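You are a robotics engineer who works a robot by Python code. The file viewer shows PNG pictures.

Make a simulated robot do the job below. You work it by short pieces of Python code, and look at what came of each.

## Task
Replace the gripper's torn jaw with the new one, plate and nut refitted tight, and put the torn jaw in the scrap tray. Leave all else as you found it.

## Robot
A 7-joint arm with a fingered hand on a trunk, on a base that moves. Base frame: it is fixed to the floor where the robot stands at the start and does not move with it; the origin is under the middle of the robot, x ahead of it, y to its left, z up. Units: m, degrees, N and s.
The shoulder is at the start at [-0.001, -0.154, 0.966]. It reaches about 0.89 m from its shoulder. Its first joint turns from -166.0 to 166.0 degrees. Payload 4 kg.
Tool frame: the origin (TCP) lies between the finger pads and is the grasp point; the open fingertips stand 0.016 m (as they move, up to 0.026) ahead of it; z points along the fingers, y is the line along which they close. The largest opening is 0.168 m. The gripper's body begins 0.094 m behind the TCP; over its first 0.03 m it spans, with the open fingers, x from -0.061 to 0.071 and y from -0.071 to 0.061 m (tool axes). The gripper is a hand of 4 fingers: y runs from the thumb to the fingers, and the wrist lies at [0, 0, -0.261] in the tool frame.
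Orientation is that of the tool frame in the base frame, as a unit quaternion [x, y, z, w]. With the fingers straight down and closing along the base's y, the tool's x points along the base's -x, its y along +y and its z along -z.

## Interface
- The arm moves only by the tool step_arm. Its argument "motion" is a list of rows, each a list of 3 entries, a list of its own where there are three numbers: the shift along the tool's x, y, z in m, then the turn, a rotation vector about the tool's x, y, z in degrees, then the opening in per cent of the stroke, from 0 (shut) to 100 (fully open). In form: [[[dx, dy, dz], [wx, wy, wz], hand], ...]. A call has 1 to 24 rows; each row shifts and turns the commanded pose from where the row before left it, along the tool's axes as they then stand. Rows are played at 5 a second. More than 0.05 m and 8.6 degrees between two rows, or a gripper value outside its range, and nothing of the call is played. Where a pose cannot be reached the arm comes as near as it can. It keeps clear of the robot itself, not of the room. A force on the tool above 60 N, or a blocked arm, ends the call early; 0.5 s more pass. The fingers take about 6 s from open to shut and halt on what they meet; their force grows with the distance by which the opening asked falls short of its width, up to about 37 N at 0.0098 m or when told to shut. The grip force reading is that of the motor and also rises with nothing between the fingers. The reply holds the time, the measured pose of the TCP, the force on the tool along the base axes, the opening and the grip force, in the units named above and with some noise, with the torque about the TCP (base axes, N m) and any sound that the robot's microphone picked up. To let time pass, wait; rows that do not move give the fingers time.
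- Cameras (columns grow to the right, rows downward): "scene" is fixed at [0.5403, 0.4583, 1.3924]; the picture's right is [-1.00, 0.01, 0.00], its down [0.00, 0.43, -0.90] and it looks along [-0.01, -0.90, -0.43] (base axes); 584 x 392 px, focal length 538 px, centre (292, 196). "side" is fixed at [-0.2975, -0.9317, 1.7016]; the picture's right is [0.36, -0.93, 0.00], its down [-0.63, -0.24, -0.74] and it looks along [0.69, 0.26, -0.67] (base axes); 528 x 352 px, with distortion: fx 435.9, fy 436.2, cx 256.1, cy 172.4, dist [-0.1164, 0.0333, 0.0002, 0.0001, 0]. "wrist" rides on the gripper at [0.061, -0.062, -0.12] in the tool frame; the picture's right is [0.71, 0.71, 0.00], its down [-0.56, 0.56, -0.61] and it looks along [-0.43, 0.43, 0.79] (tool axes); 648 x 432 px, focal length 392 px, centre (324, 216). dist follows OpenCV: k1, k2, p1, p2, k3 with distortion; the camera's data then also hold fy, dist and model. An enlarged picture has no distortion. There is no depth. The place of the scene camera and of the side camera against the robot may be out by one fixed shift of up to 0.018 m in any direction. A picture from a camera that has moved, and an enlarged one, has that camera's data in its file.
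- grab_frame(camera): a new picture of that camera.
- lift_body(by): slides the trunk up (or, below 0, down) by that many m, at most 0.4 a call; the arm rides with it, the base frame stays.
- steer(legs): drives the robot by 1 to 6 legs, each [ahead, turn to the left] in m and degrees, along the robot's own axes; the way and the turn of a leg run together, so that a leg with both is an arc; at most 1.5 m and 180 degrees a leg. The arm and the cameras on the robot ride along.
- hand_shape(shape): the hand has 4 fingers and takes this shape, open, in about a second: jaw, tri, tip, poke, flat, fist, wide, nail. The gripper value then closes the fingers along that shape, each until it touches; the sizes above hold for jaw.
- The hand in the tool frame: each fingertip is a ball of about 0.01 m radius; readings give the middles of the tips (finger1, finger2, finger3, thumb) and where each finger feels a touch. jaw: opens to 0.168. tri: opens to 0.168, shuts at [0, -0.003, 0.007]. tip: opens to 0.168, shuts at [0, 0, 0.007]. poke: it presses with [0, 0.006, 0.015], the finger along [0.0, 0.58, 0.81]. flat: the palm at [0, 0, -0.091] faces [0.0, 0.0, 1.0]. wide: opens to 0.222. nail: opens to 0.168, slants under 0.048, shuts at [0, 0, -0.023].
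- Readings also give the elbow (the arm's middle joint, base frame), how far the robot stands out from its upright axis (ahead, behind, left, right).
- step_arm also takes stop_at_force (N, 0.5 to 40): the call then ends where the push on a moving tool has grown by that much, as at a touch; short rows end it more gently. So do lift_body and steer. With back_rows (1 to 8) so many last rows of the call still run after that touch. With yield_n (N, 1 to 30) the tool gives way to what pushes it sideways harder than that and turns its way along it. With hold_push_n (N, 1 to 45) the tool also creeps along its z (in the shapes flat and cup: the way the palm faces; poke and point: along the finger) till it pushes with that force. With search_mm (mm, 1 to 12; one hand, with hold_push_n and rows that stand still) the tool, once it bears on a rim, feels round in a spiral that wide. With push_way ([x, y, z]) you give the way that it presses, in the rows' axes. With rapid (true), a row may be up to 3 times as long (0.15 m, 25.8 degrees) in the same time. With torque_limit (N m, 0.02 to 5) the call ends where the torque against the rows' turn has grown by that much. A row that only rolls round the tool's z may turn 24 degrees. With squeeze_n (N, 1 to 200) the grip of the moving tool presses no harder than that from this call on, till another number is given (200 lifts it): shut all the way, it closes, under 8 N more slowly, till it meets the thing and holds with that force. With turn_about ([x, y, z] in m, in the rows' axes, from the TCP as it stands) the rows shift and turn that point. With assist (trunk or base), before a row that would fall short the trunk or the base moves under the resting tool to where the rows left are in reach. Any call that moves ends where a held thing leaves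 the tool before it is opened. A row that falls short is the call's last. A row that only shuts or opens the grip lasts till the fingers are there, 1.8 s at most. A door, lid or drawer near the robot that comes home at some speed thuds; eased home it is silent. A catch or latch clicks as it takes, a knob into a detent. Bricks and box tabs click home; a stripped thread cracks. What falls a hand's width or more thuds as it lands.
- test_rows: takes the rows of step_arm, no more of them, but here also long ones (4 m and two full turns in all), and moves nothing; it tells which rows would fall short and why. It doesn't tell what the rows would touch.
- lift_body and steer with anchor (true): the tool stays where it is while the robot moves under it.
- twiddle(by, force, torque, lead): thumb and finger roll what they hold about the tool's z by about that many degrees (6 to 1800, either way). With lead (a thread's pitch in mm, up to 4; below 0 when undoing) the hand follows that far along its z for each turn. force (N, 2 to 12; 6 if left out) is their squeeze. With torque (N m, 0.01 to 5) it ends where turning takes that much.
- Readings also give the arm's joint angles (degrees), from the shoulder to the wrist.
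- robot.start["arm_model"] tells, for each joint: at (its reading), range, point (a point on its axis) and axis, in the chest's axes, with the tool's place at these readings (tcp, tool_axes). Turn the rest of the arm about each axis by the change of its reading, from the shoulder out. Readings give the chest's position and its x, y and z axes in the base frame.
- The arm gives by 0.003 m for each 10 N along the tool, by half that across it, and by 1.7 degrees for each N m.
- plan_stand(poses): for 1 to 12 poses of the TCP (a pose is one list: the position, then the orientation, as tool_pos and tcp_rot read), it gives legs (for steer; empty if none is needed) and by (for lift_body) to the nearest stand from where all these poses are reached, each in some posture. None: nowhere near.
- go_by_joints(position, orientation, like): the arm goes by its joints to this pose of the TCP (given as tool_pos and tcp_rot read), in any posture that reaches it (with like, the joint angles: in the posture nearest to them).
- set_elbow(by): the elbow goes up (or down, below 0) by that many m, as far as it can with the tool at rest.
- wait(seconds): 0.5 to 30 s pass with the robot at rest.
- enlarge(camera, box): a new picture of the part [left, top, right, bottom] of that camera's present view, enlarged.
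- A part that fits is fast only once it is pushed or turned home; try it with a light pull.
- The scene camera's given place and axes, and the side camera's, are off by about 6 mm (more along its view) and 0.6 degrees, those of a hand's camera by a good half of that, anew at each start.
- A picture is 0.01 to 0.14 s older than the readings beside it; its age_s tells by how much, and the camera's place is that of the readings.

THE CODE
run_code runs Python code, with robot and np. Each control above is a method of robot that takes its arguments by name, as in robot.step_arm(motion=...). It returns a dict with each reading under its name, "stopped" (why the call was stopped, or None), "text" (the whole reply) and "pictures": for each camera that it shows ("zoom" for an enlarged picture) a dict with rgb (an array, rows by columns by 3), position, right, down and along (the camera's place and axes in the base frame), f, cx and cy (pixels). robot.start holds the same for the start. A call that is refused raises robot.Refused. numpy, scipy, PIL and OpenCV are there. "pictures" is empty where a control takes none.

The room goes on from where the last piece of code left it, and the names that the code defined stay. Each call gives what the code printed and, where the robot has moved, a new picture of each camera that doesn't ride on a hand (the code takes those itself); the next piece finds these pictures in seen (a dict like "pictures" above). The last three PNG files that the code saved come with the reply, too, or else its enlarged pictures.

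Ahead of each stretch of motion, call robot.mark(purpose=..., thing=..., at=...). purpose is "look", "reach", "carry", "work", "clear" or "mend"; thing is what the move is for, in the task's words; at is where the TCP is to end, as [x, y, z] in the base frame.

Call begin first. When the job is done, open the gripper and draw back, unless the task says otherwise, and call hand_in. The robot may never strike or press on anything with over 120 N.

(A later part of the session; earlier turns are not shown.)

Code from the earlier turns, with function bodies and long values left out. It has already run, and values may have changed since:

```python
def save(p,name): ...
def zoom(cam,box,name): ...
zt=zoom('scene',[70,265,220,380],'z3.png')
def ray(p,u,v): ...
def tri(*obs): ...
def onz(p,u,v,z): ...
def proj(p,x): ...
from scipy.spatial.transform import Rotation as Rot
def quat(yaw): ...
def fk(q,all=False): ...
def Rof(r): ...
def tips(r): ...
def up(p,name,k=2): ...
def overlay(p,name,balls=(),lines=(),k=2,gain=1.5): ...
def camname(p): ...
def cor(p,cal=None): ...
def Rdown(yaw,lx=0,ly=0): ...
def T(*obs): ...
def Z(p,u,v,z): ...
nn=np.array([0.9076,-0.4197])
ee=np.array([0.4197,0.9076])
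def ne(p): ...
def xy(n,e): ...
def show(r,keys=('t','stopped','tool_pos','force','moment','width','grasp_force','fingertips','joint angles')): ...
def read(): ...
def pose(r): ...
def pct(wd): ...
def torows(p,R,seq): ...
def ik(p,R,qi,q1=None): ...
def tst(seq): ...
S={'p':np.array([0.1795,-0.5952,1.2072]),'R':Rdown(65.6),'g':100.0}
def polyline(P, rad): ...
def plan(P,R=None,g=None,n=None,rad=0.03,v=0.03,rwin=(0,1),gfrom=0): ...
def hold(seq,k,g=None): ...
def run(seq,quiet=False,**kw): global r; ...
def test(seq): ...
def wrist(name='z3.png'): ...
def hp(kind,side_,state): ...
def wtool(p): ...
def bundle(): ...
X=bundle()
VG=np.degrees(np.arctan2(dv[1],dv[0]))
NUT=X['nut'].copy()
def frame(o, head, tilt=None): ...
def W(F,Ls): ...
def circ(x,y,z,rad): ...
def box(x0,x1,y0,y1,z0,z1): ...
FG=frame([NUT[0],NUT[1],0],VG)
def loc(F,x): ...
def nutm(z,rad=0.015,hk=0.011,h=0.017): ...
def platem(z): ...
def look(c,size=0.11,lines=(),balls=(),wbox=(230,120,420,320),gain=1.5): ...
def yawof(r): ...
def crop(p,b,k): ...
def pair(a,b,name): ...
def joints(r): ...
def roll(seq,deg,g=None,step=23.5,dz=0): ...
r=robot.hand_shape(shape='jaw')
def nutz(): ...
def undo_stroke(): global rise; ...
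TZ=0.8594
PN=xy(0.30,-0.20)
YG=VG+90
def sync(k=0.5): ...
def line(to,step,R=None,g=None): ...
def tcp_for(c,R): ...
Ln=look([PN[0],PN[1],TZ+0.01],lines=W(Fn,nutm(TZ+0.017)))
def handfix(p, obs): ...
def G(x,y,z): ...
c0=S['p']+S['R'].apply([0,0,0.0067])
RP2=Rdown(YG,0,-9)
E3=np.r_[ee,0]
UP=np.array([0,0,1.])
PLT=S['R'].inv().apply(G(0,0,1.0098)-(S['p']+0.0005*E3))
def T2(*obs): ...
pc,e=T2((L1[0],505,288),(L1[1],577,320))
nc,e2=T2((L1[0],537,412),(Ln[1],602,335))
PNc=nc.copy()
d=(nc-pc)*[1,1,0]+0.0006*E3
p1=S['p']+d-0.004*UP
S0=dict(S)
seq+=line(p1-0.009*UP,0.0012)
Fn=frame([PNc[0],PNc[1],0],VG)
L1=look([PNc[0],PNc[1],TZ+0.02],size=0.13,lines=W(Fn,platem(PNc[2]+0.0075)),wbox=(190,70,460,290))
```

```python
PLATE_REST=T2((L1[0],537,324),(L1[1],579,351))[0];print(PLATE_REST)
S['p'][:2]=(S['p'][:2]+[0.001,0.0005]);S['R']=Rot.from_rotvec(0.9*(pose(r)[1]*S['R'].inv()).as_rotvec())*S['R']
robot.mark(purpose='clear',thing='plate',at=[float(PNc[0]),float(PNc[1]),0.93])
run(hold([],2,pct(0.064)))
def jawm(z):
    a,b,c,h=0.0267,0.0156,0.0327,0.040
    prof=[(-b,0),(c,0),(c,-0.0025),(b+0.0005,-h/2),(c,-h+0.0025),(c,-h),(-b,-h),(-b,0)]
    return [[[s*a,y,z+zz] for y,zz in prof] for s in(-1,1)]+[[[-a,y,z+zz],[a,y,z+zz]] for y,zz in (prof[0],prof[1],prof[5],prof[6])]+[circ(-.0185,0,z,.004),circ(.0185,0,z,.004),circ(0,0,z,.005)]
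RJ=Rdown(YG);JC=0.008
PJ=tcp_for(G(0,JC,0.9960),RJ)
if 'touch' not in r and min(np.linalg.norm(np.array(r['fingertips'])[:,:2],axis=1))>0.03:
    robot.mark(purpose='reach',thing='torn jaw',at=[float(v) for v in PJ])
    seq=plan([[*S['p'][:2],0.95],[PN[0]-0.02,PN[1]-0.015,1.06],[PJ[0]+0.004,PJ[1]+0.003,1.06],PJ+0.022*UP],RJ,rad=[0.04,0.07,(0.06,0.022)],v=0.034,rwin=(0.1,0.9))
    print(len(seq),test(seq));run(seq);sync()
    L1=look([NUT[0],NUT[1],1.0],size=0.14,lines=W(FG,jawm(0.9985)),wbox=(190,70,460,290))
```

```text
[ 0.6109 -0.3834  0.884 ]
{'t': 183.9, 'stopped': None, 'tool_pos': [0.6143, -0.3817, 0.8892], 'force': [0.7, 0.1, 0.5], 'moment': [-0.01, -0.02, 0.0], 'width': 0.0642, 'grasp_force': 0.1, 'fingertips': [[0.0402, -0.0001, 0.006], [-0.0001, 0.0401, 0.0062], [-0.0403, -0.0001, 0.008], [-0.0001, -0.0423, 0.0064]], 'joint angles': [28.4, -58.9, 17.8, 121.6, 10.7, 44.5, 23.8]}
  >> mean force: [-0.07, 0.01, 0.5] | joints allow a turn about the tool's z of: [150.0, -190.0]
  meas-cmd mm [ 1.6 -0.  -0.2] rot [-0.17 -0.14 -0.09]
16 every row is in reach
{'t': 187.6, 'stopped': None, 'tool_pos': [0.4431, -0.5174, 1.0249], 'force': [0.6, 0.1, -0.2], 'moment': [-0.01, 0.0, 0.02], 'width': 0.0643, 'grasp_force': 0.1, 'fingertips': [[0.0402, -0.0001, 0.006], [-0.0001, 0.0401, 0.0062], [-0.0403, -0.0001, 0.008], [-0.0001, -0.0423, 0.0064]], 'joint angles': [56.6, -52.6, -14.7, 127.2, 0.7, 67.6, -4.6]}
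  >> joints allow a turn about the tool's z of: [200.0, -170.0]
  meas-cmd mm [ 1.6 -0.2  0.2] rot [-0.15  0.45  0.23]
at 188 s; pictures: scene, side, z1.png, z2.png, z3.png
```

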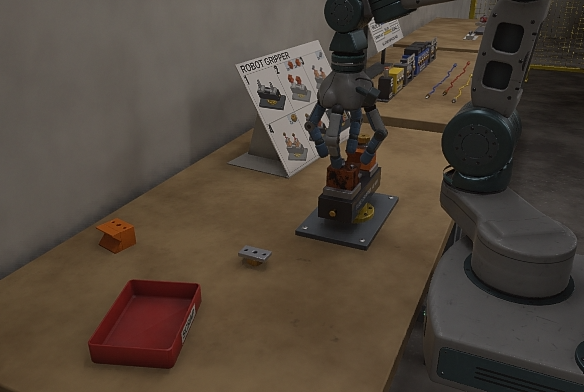

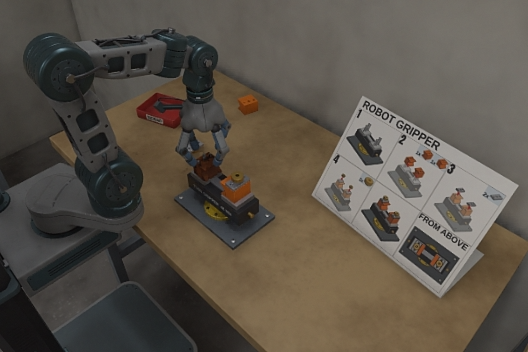

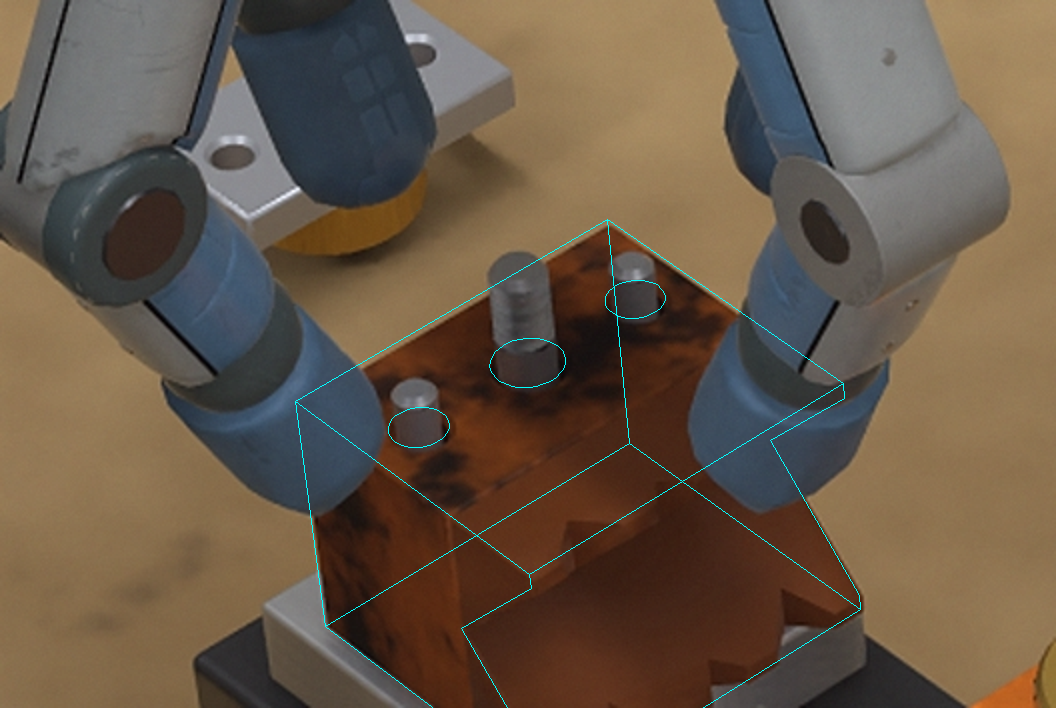

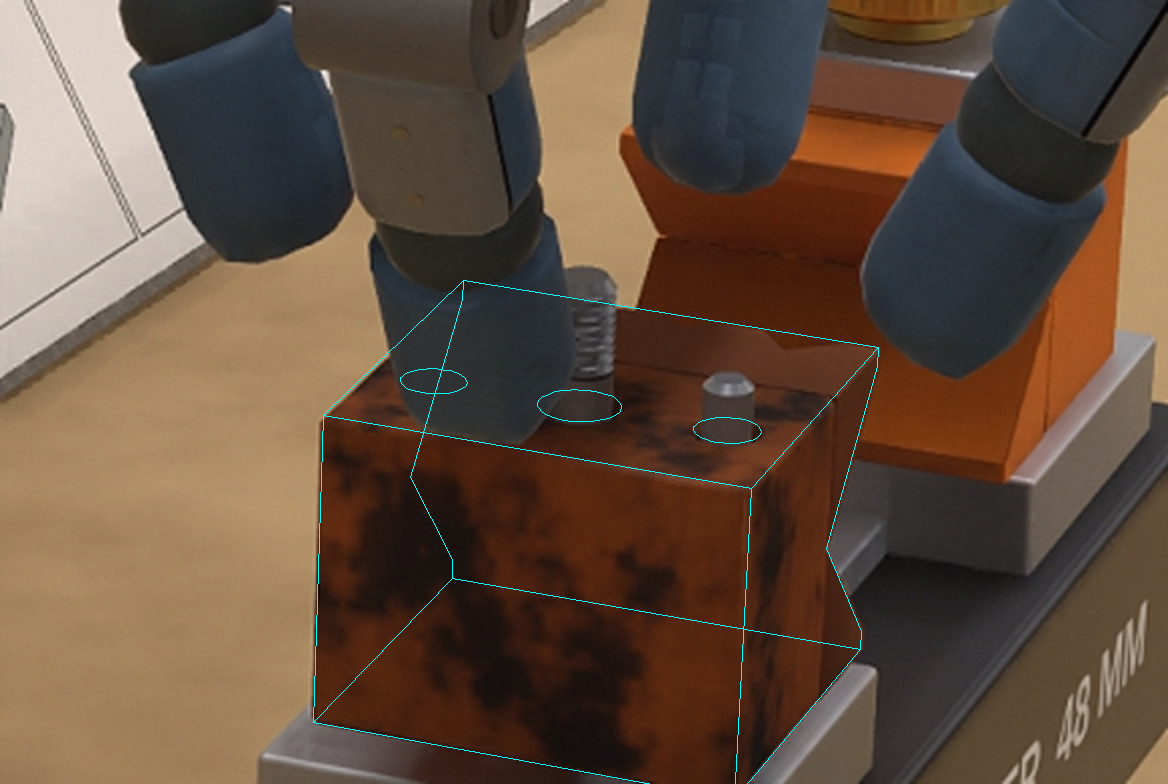

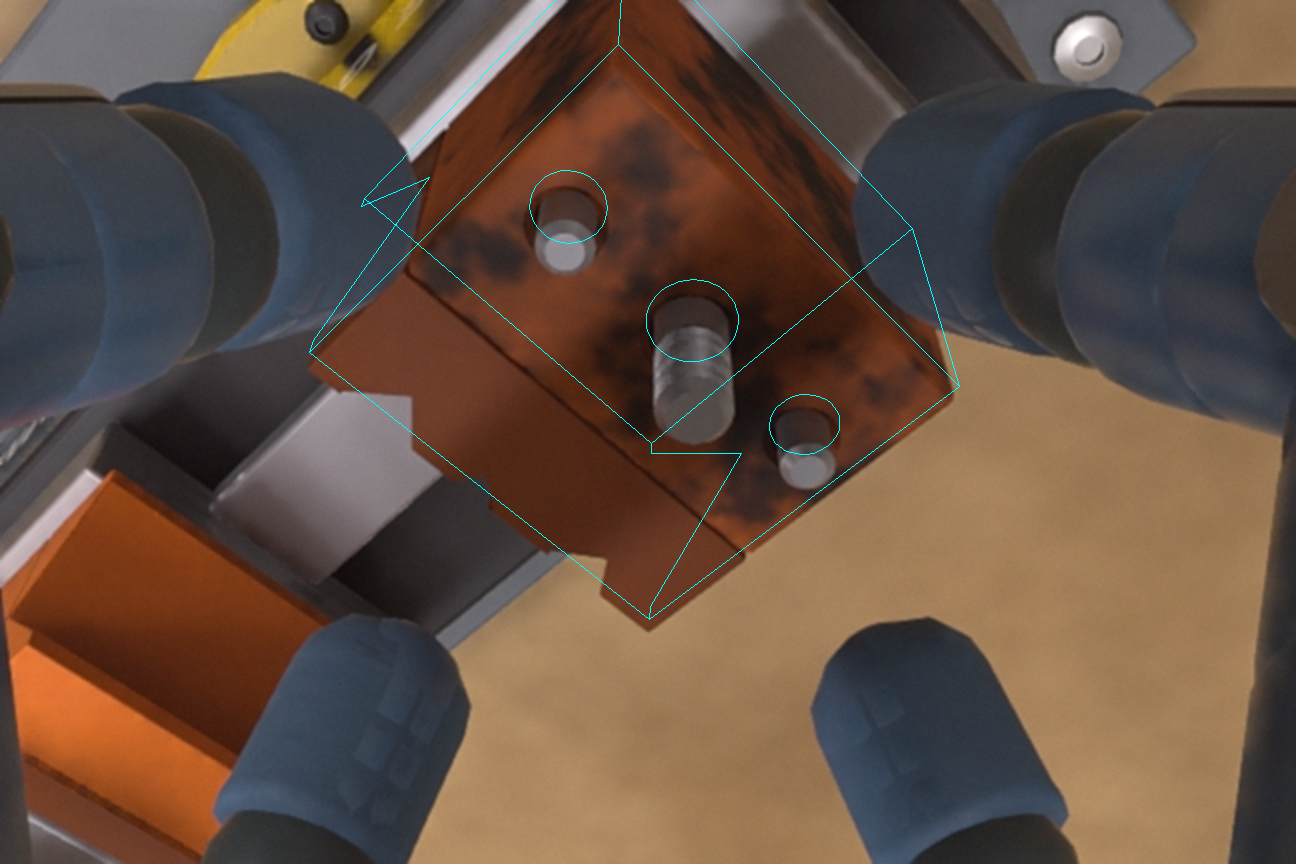

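```python
dw=T2((L1[0],415,389),(L1[1],729,380));print(dw,loc(FG,dw[0]));ZD=dw[0][2]
pt=handfix(L1[2],[(G(0.0187,0,ZD),566,252),(G(-0.0187,0,ZD),808,472)])
print(pt,S['p']);S['p'][:2]=pt[:2]
run(line(PJ,0.0045,RJ),stop_at_force=4)
if not r['stopped']:
    run(hold([],2,0),squeeze_n=10)
L1=look([NUT[0],NUT[1],0.99],size=0.14,lines=W(FG,jawm(0.9985)),wbox=(190,70,460,290));print([loc(FG,t) for t in tips(r)])
```

```text
(array([ 0.4282, -0.5023,  1.0049]), [0.0, 0.0]) [ 0.0183 -0.      1.0049]
fix mm [[-0.8, 1.8, 0.0], [-0.6, 1.8, 0.0]]
[ 0.4424 -0.5156  1.0249] [ 0.4423 -0.5173  1.0248]
{'t': 189.0, 'stopped': None, 'tool_pos': [0.442, -0.5185, 1.0035], 'force': [0.2, 0.7, -0.1], 'moment': [-0.02, -0.02, 0.02], 'width': 0.0643, 'grasp_force': 0.0, 'fingertips': [[0.0402, -0.0001, 0.006], [-0.0001, 0.0401, 0.0062], [-0.0403, -0.0001, 0.008], [-0.0001, -0.0423, 0.0064]], 'joint angles': [57.1, -52.4, -13.3, 130.7, 0.1, 62.5, -4.7]}
  >> joints allow a turn about the tool's z of: [200.0, -170.0]
  meas-cmd mm [ 0.5 -1.3  0.8] rot [-0.19 -0.12  0.23]
{'t': 190.6, 'stopped': None, 'tool_pos': [0.4421, -0.5183, 1.0036], 'force': [-0.1, 0.4, 1.0], 'moment': [0.01, -0.02, -0.02], 'width': 0.049, 'grasp_force': 10.0, 'fingertips': [[0.0331, 0.0003, 0.006], [0.0004, 0.0351, 0.0063], [-0.03, 0.0003, 0.0057], [0.0002, -0.0328, 0.006]], 'joint angles': [57.1, -52.4, -13.4, 130.7, 0.0, 62.5, -4.7]}
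  >> mean force: [0.0, 0.19, 0.13] | touch: [[0.0263, -0.0004, 0.0061], [-0.0005, 0.0285, 0.0058], [-0.0231, -0.0003, 0.0051], [-0.0004, -0.0263, 0.0059]] | joints allow a turn about the tool's z of: [200.0, -170.0]
  meas-cmd mm [ 0.6 -1.1  0.9] rot [-0.19 -0.12  0.23]
[array([-0.0012, -0.0244,  0.9975]), array([-0.0361,  0.0082,  0.9974]), array([-0.0014,  0.0387,  0.998 ]), array([0.0318, 0.0087, 0.9975])]
at 191 s; pictures: scene, side, z1.png, z2.png, z3.png
```

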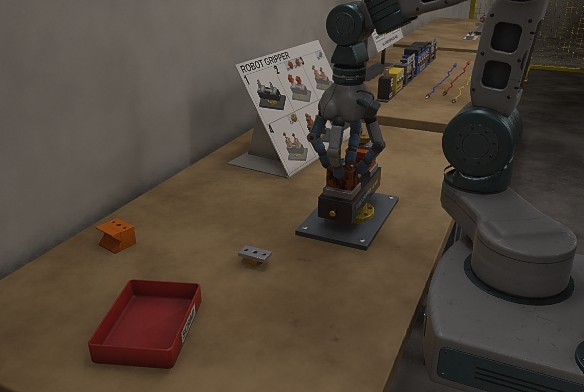

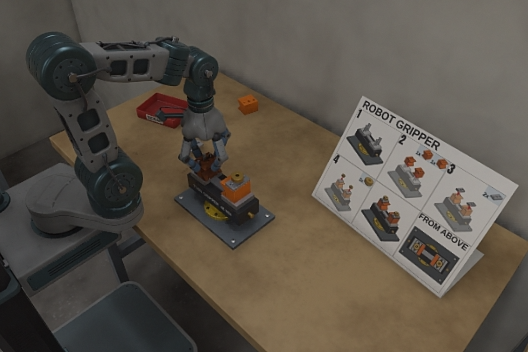

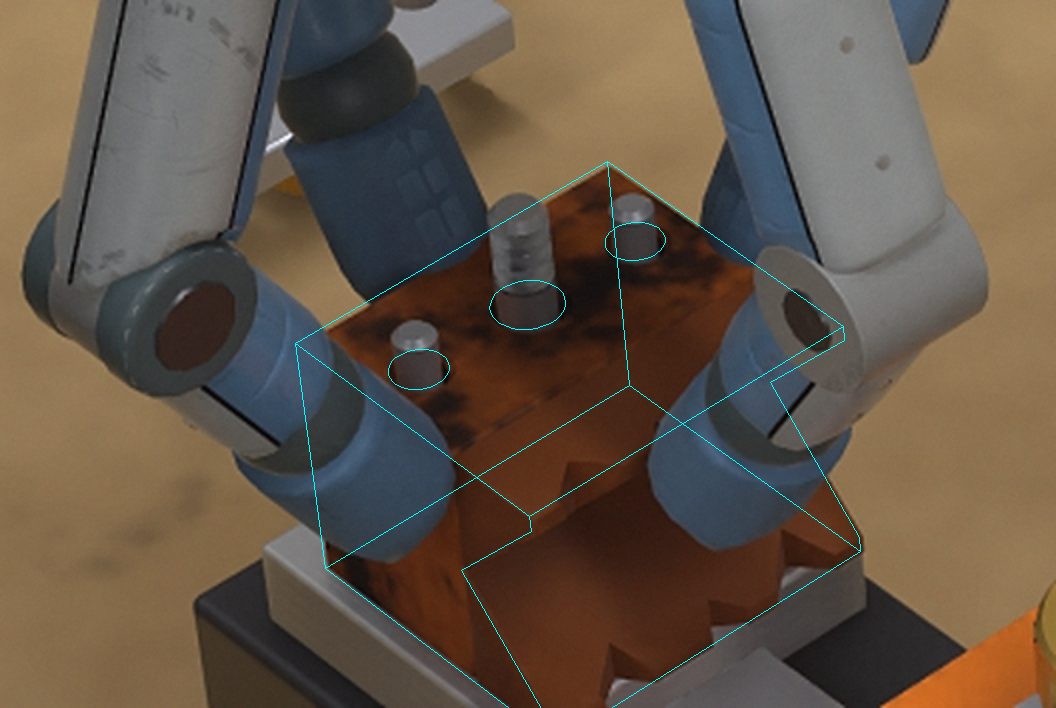

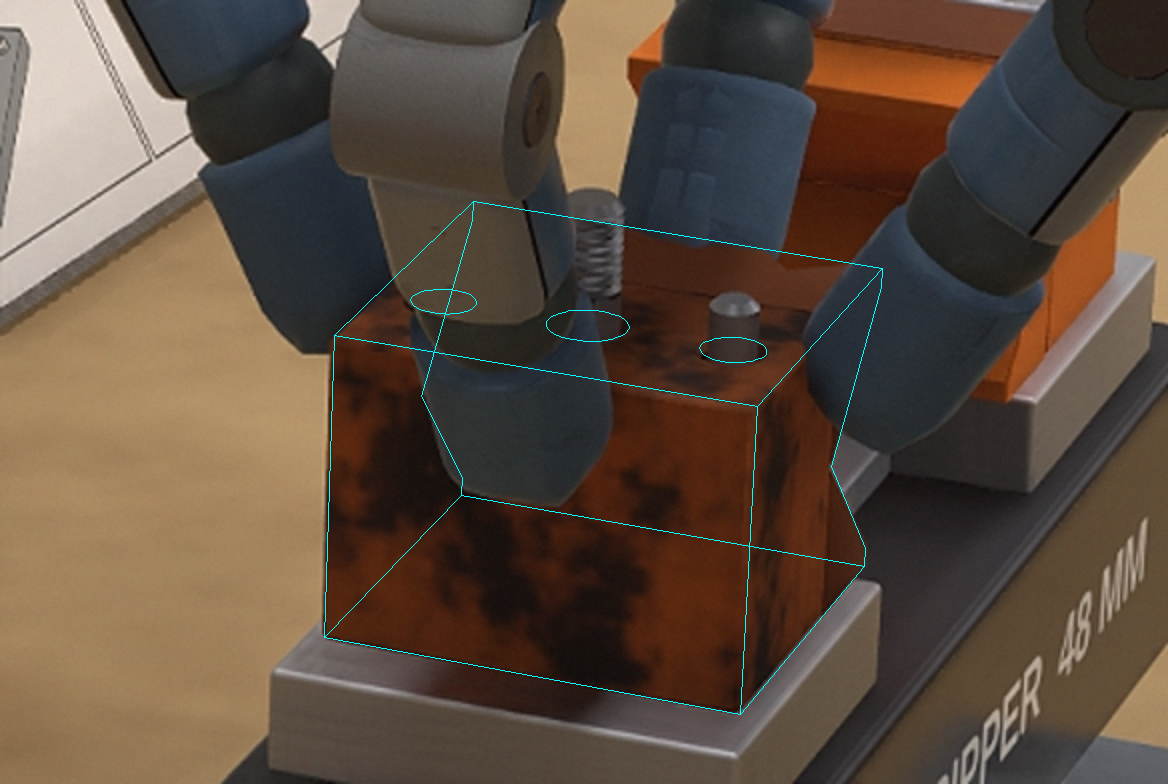

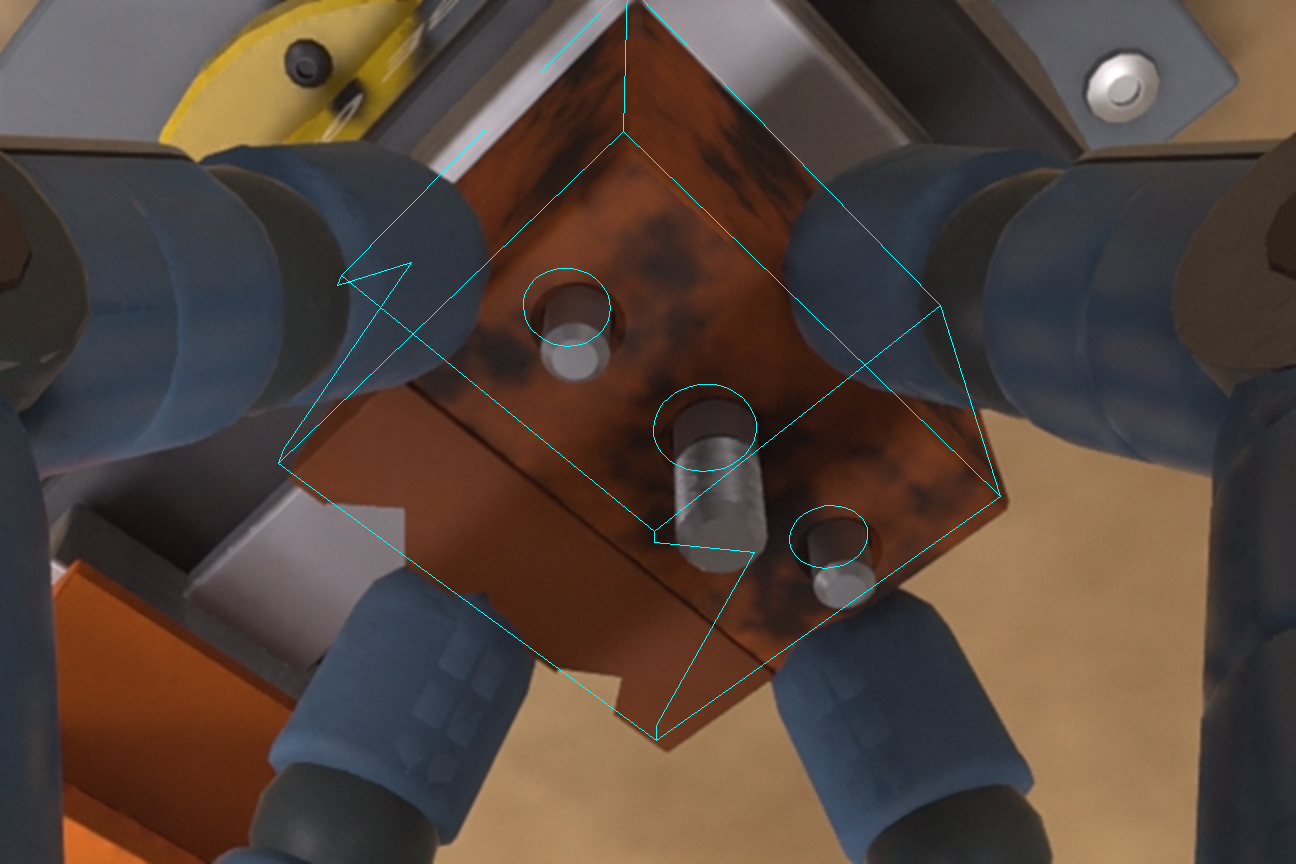

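```python
tr=[Z(zt,u,v,0.894) for u,v in [(98,270),(385,290),(480,63),(240,49)]];TR=np.mean(tr,0);print(tr,TR)
robot.mark(purpose='carry',thing='torn jaw to the scrap tray',at=[float(TR[0]),float(TR[1]),TZ+0.047])
WJ0=L1[2]
run(line(S['p']+0.064*UP,0.005),stop_at_force=8)
L1=look([NUT[0],NUT[1],1.01],size=0.17,lines=W(FG,jawm(0.9985+0.064)),wbox=(190,10,460,290))
```

```text
[array([ 0.8239, -0.126 ,  0.894 ]), array([ 0.7066, -0.1139,  0.894 ]), array([ 0.6922, -0.2701,  0.894 ]), array([ 0.8086, -0.2821,  0.894 ])] [ 0.7578 -0.198   0.894 ]
{'t': 193.8, 'stopped': None, 'tool_pos': [0.4399, -0.52, 1.0671], 'force': [0.2, 0.1, -0.3], 'moment': [0.02, -0.01, 0.04], 'width': 0.049, 'grasp_force': 10.2, 'fingertips': [[0.0331, 0.0003, 0.006], [0.0004, 0.0351, 0.0063], [-0.03, 0.0003, 0.0057], [0.0002, -0.0328, 0.006]], 'joint angles': [56.2, -51.1, -17.5, 121.2, 0.2, 76.0, -5.2]}
  >> touch: [[0.0265, 0.0005, 0.0061], [0.0008, 0.0279, 0.0057], [-0.0229, 0.0005, 0.0062], [-0.0006, -0.0265, 0.0065]] | joints allow a turn about the tool's z of: [200.0, -170.0]
  meas-cmd mm [-1.6 -2.8  0.4] rot [-0.19 -0.12  0.23]
at 194 s; pictures: scene, side, z1.png, z2.png, z3.png
```

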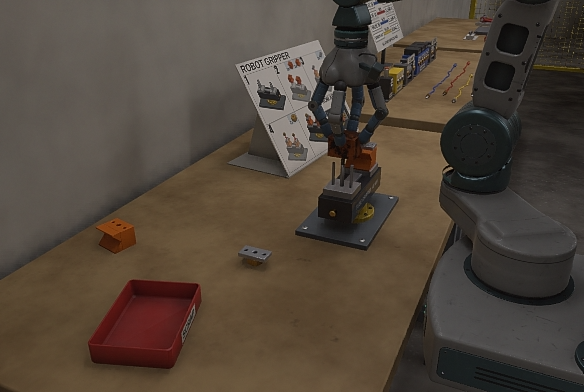

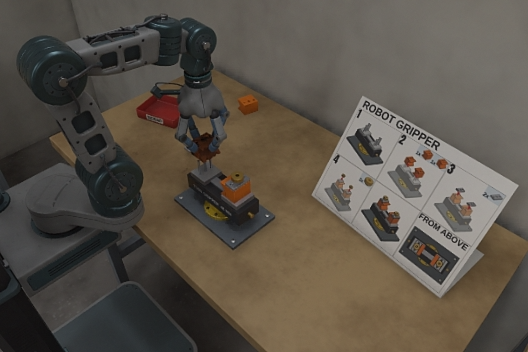

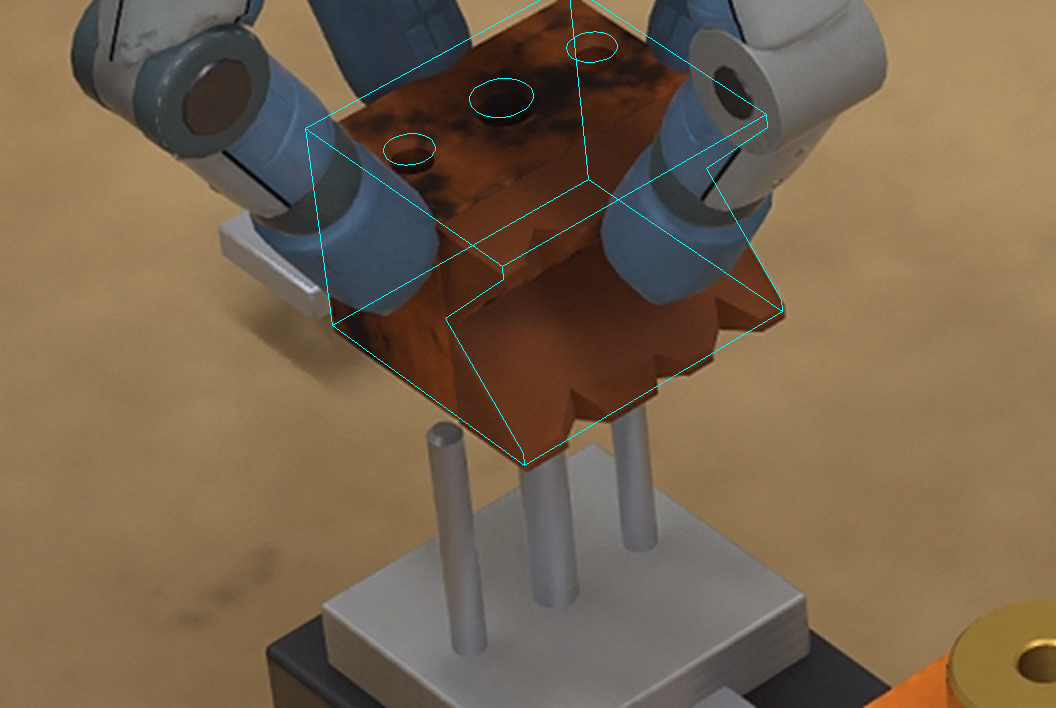

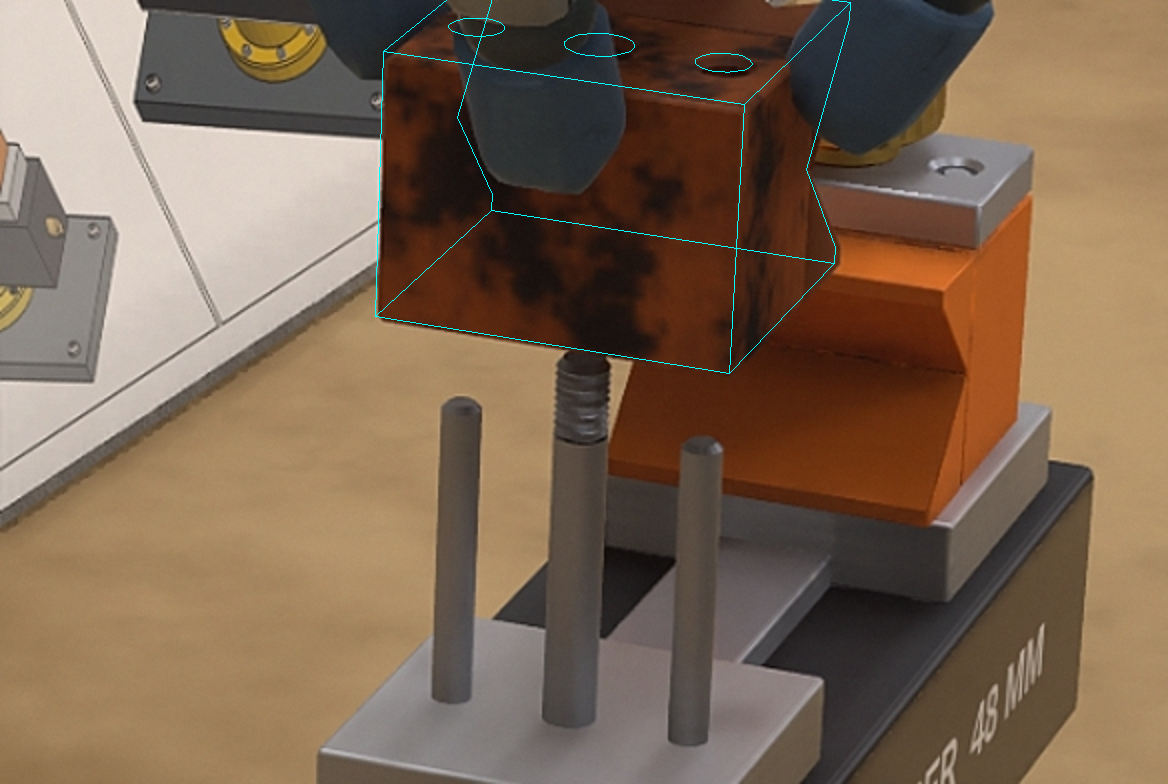

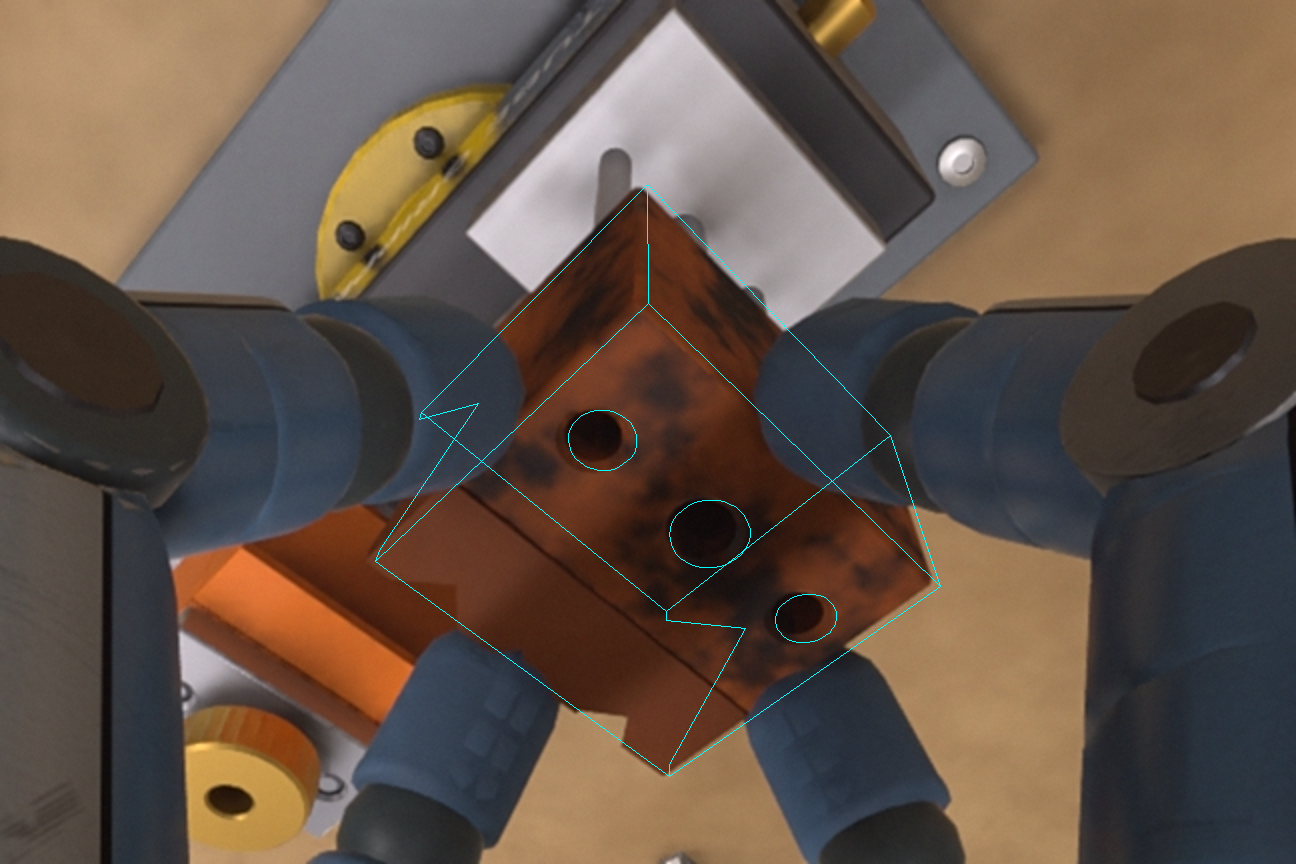

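```python
REF=L1;RREF=pose(r)[1];sync(0.4)
seq=plan([S['p']+0.022*UP,[TR[0]-0.03,TR[1]-0.03,1.05],[TR[0],TR[1],0.98],[TR[0],TR[1],0.917]],Rdown(60),rad=[(0.022,0.07),0.12,0.05],v=0.04,rwin=(0.04,0.95))
print(len(seq),test(seq));run(seq);sync()
if not r['stopped']:
    p1=S['p'].copy()
    run(line([*p1[:2],0.900],0.002),stop_at_force=2.0);S['p'][:2]=p1[:2]
L1=look([TR[0],TR[1],0.89],size=0.25,wbox=(120,0,530,330))
```

```text
20 every row is in reach
{'t': 198.3, 'stopped': None, 'tool_pos': [0.76, -0.1999, 0.917], 'force': [0.5, 0.6, -1.0], 'moment': [-0.01, -0.01, 0.0], 'width': 0.049, 'grasp_force': 10.3, 'fingertips': [[0.0331, 0.0003, 0.006], [0.0004, 0.0351, 0.0063], [-0.03, 0.0003, 0.0057], [0.0002, -0.0328, 0.006]], 'joint angles': [13.6, -55.6, 35.9, 84.6, -0.5, 59.5, -42.0]}
  >> touch: [[0.0262, -0.0001, 0.0064], [0.0005, 0.028, 0.0057], [-0.0225, -0.0006, 0.0057], [0.0002, -0.0266, 0.0062]] | joints allow a turn about the tool's z of: [220.0, -130.0]
  meas-cmd mm [ 2.2 -1.9  0. ] rot [ 0.28  0.16 -0.02]
{'t': 200.1, 'stopped': "stopped in row 7: the force on the tool changed by as much as was asked; the commanded pose now lies on the row's line, as far along as the tool got", 'tool_pos': [0.7588, -0.1993, 0.909], 'force': [0.1, -0.7, 0.7], 'moment': [-0.02, 0.04, 0.0], 'width': 0.049, 'grasp_force': 10.1, 'fingertips': [[0.0331, 0.0003, 0.006], [0.0004, 0.0351, 0.0063], [-0.03, 0.0003, 0.0057], [0.0002, -0.0328, 0.006]], 'joint angles': [13.6, -55.6, 36.7, 85.0, -0.5, 58.3, -41.9]}
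  >> touch: [[0.0254, -0.0002, 0.0066], [0.0001, 0.0279, 0.0061], [-0.0228, 0.0004, 0.0058], [-0.0002, -0.0256, 0.0061]] | joints allow a turn about the tool's z of: [220.0, -130.0] | stopped in row 7: the force on the tool changed by as much as was asked; the commanded pose now lies on the row's line, as far along as the tool got
  meas-cmd mm [0. 0. 0.] rot [ 0.14  0.08 -0.01]
at 200 s; pictures: scene, side, z1.png, z2.png, z3.png
```

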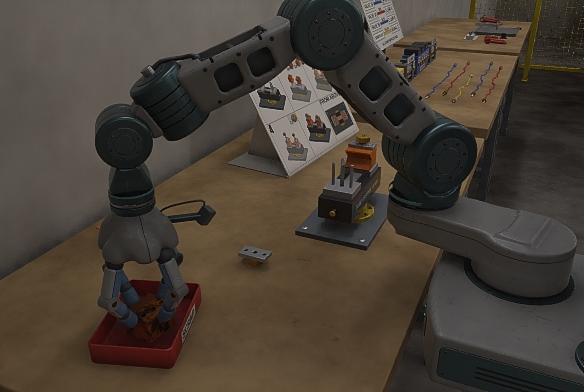

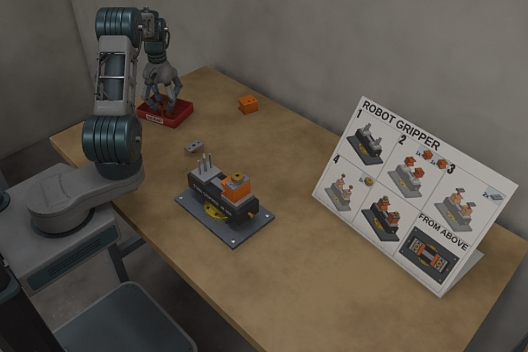

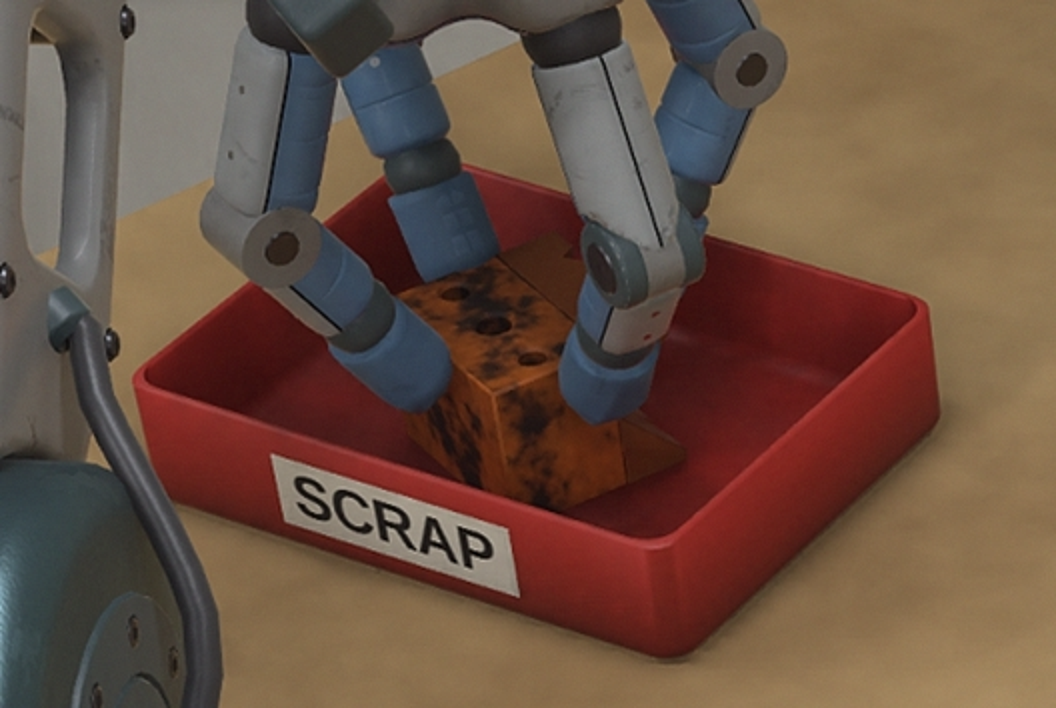

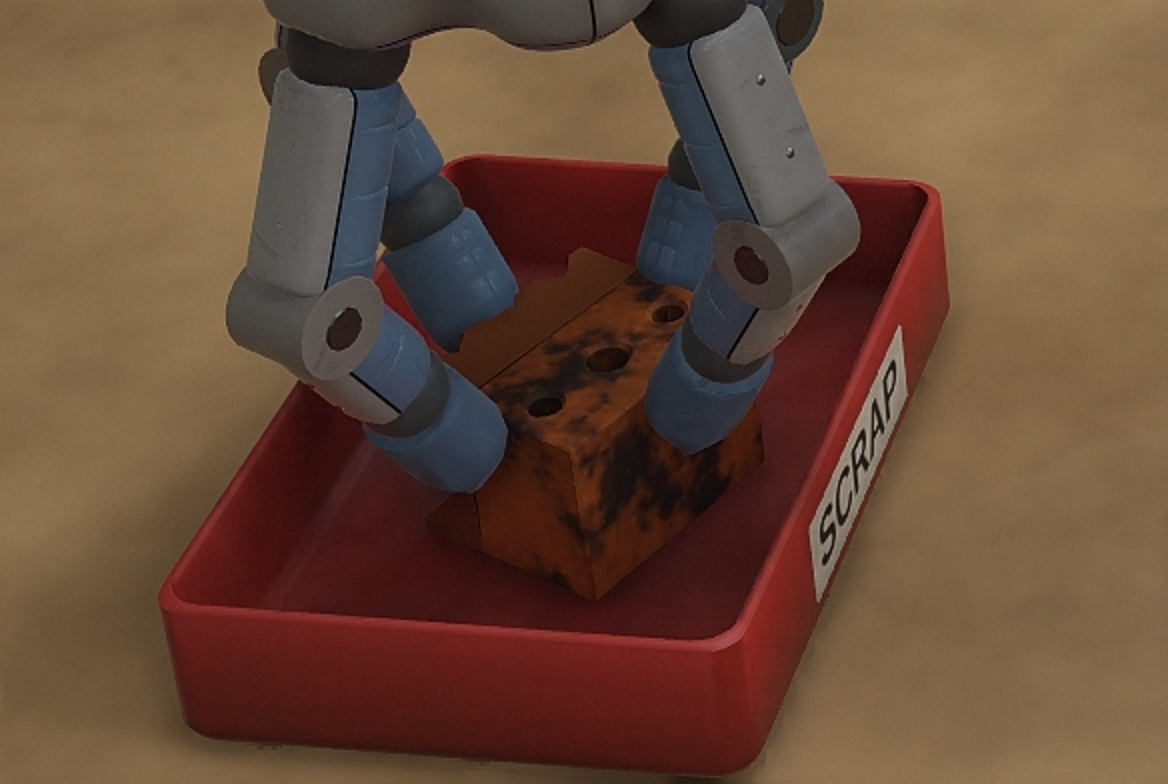

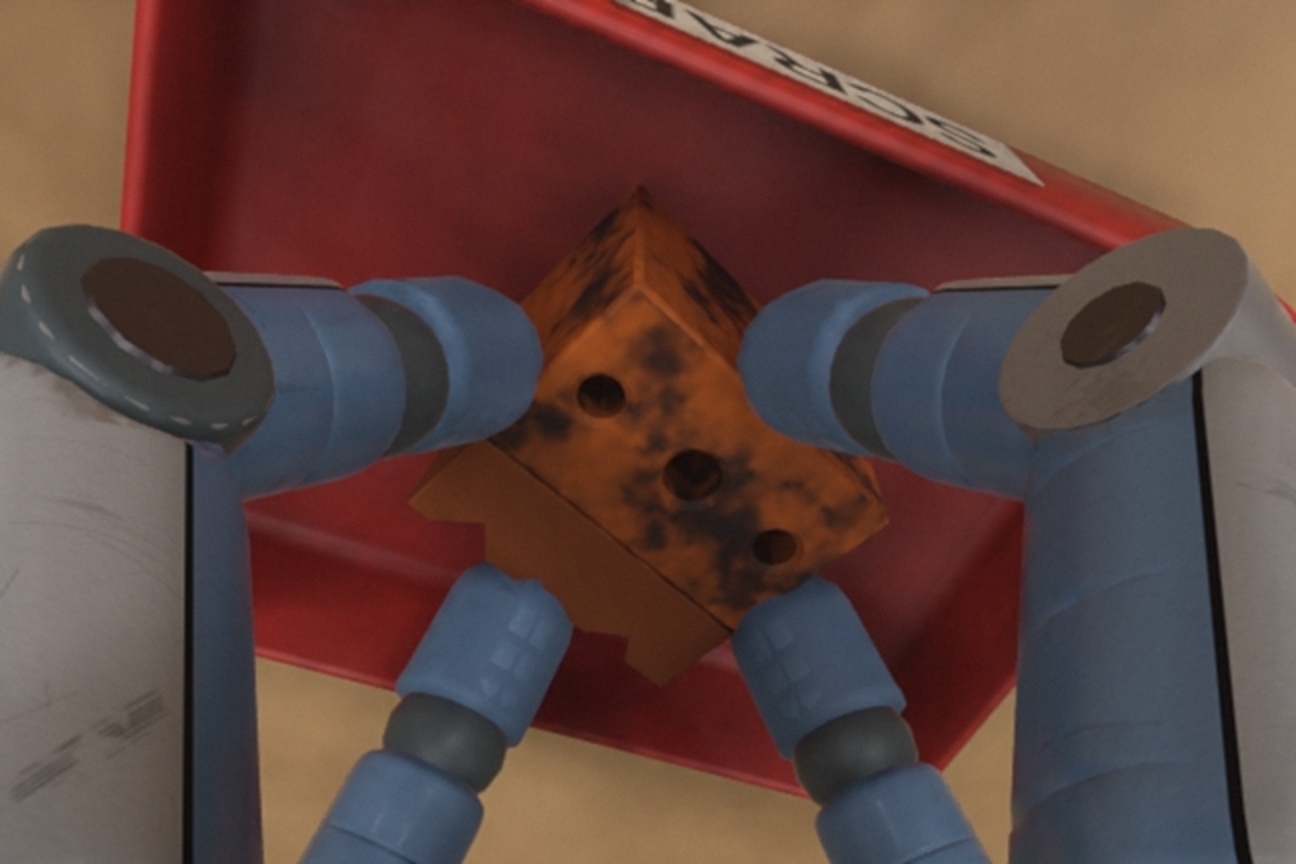

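```python
dh=X['newh2']-X['newh1'];VN=np.degrees(np.arctan2(dh[1],dh[0]))+90;print(VN)
FN=frame([X['newc'][0],X['newc'][1],0],VN)
LN=look(X['newc']-0.015*UP,size=0.13,lines=W(FN,jawm(TZ+0.0395)))
for yaw in (VN+90,VN):
    RN=Rdown(yaw);PNJ=tcp_for(FN[0]+FN[1].apply([0,JC,TZ+0.0395-0.0025]),RN)
    seq=plan([[*S['p'][:2],0.965],[PNJ[0]-0.006,PNJ[1]+0.004,0.965],PNJ+0.024*UP],RN,pct(0.066),rad=[(0.035,0.08),(0.08,0.03)],v=0.034,rwin=(0.06,0.92))
    print(yaw,PNJ,len(seq),test(seq+[(PNJ,RN,30)]))
```

```text
51.1203182981146
141.1203182981146 [ 0.8815 -0.4544  0.9031] 18 every row is in reach
51.1203182981146 [ 0.8815 -0.4544  0.9031] 14 every row is in reach
at 200 s; pictures: scene, side, z1.png, z2.png, z3.png
```

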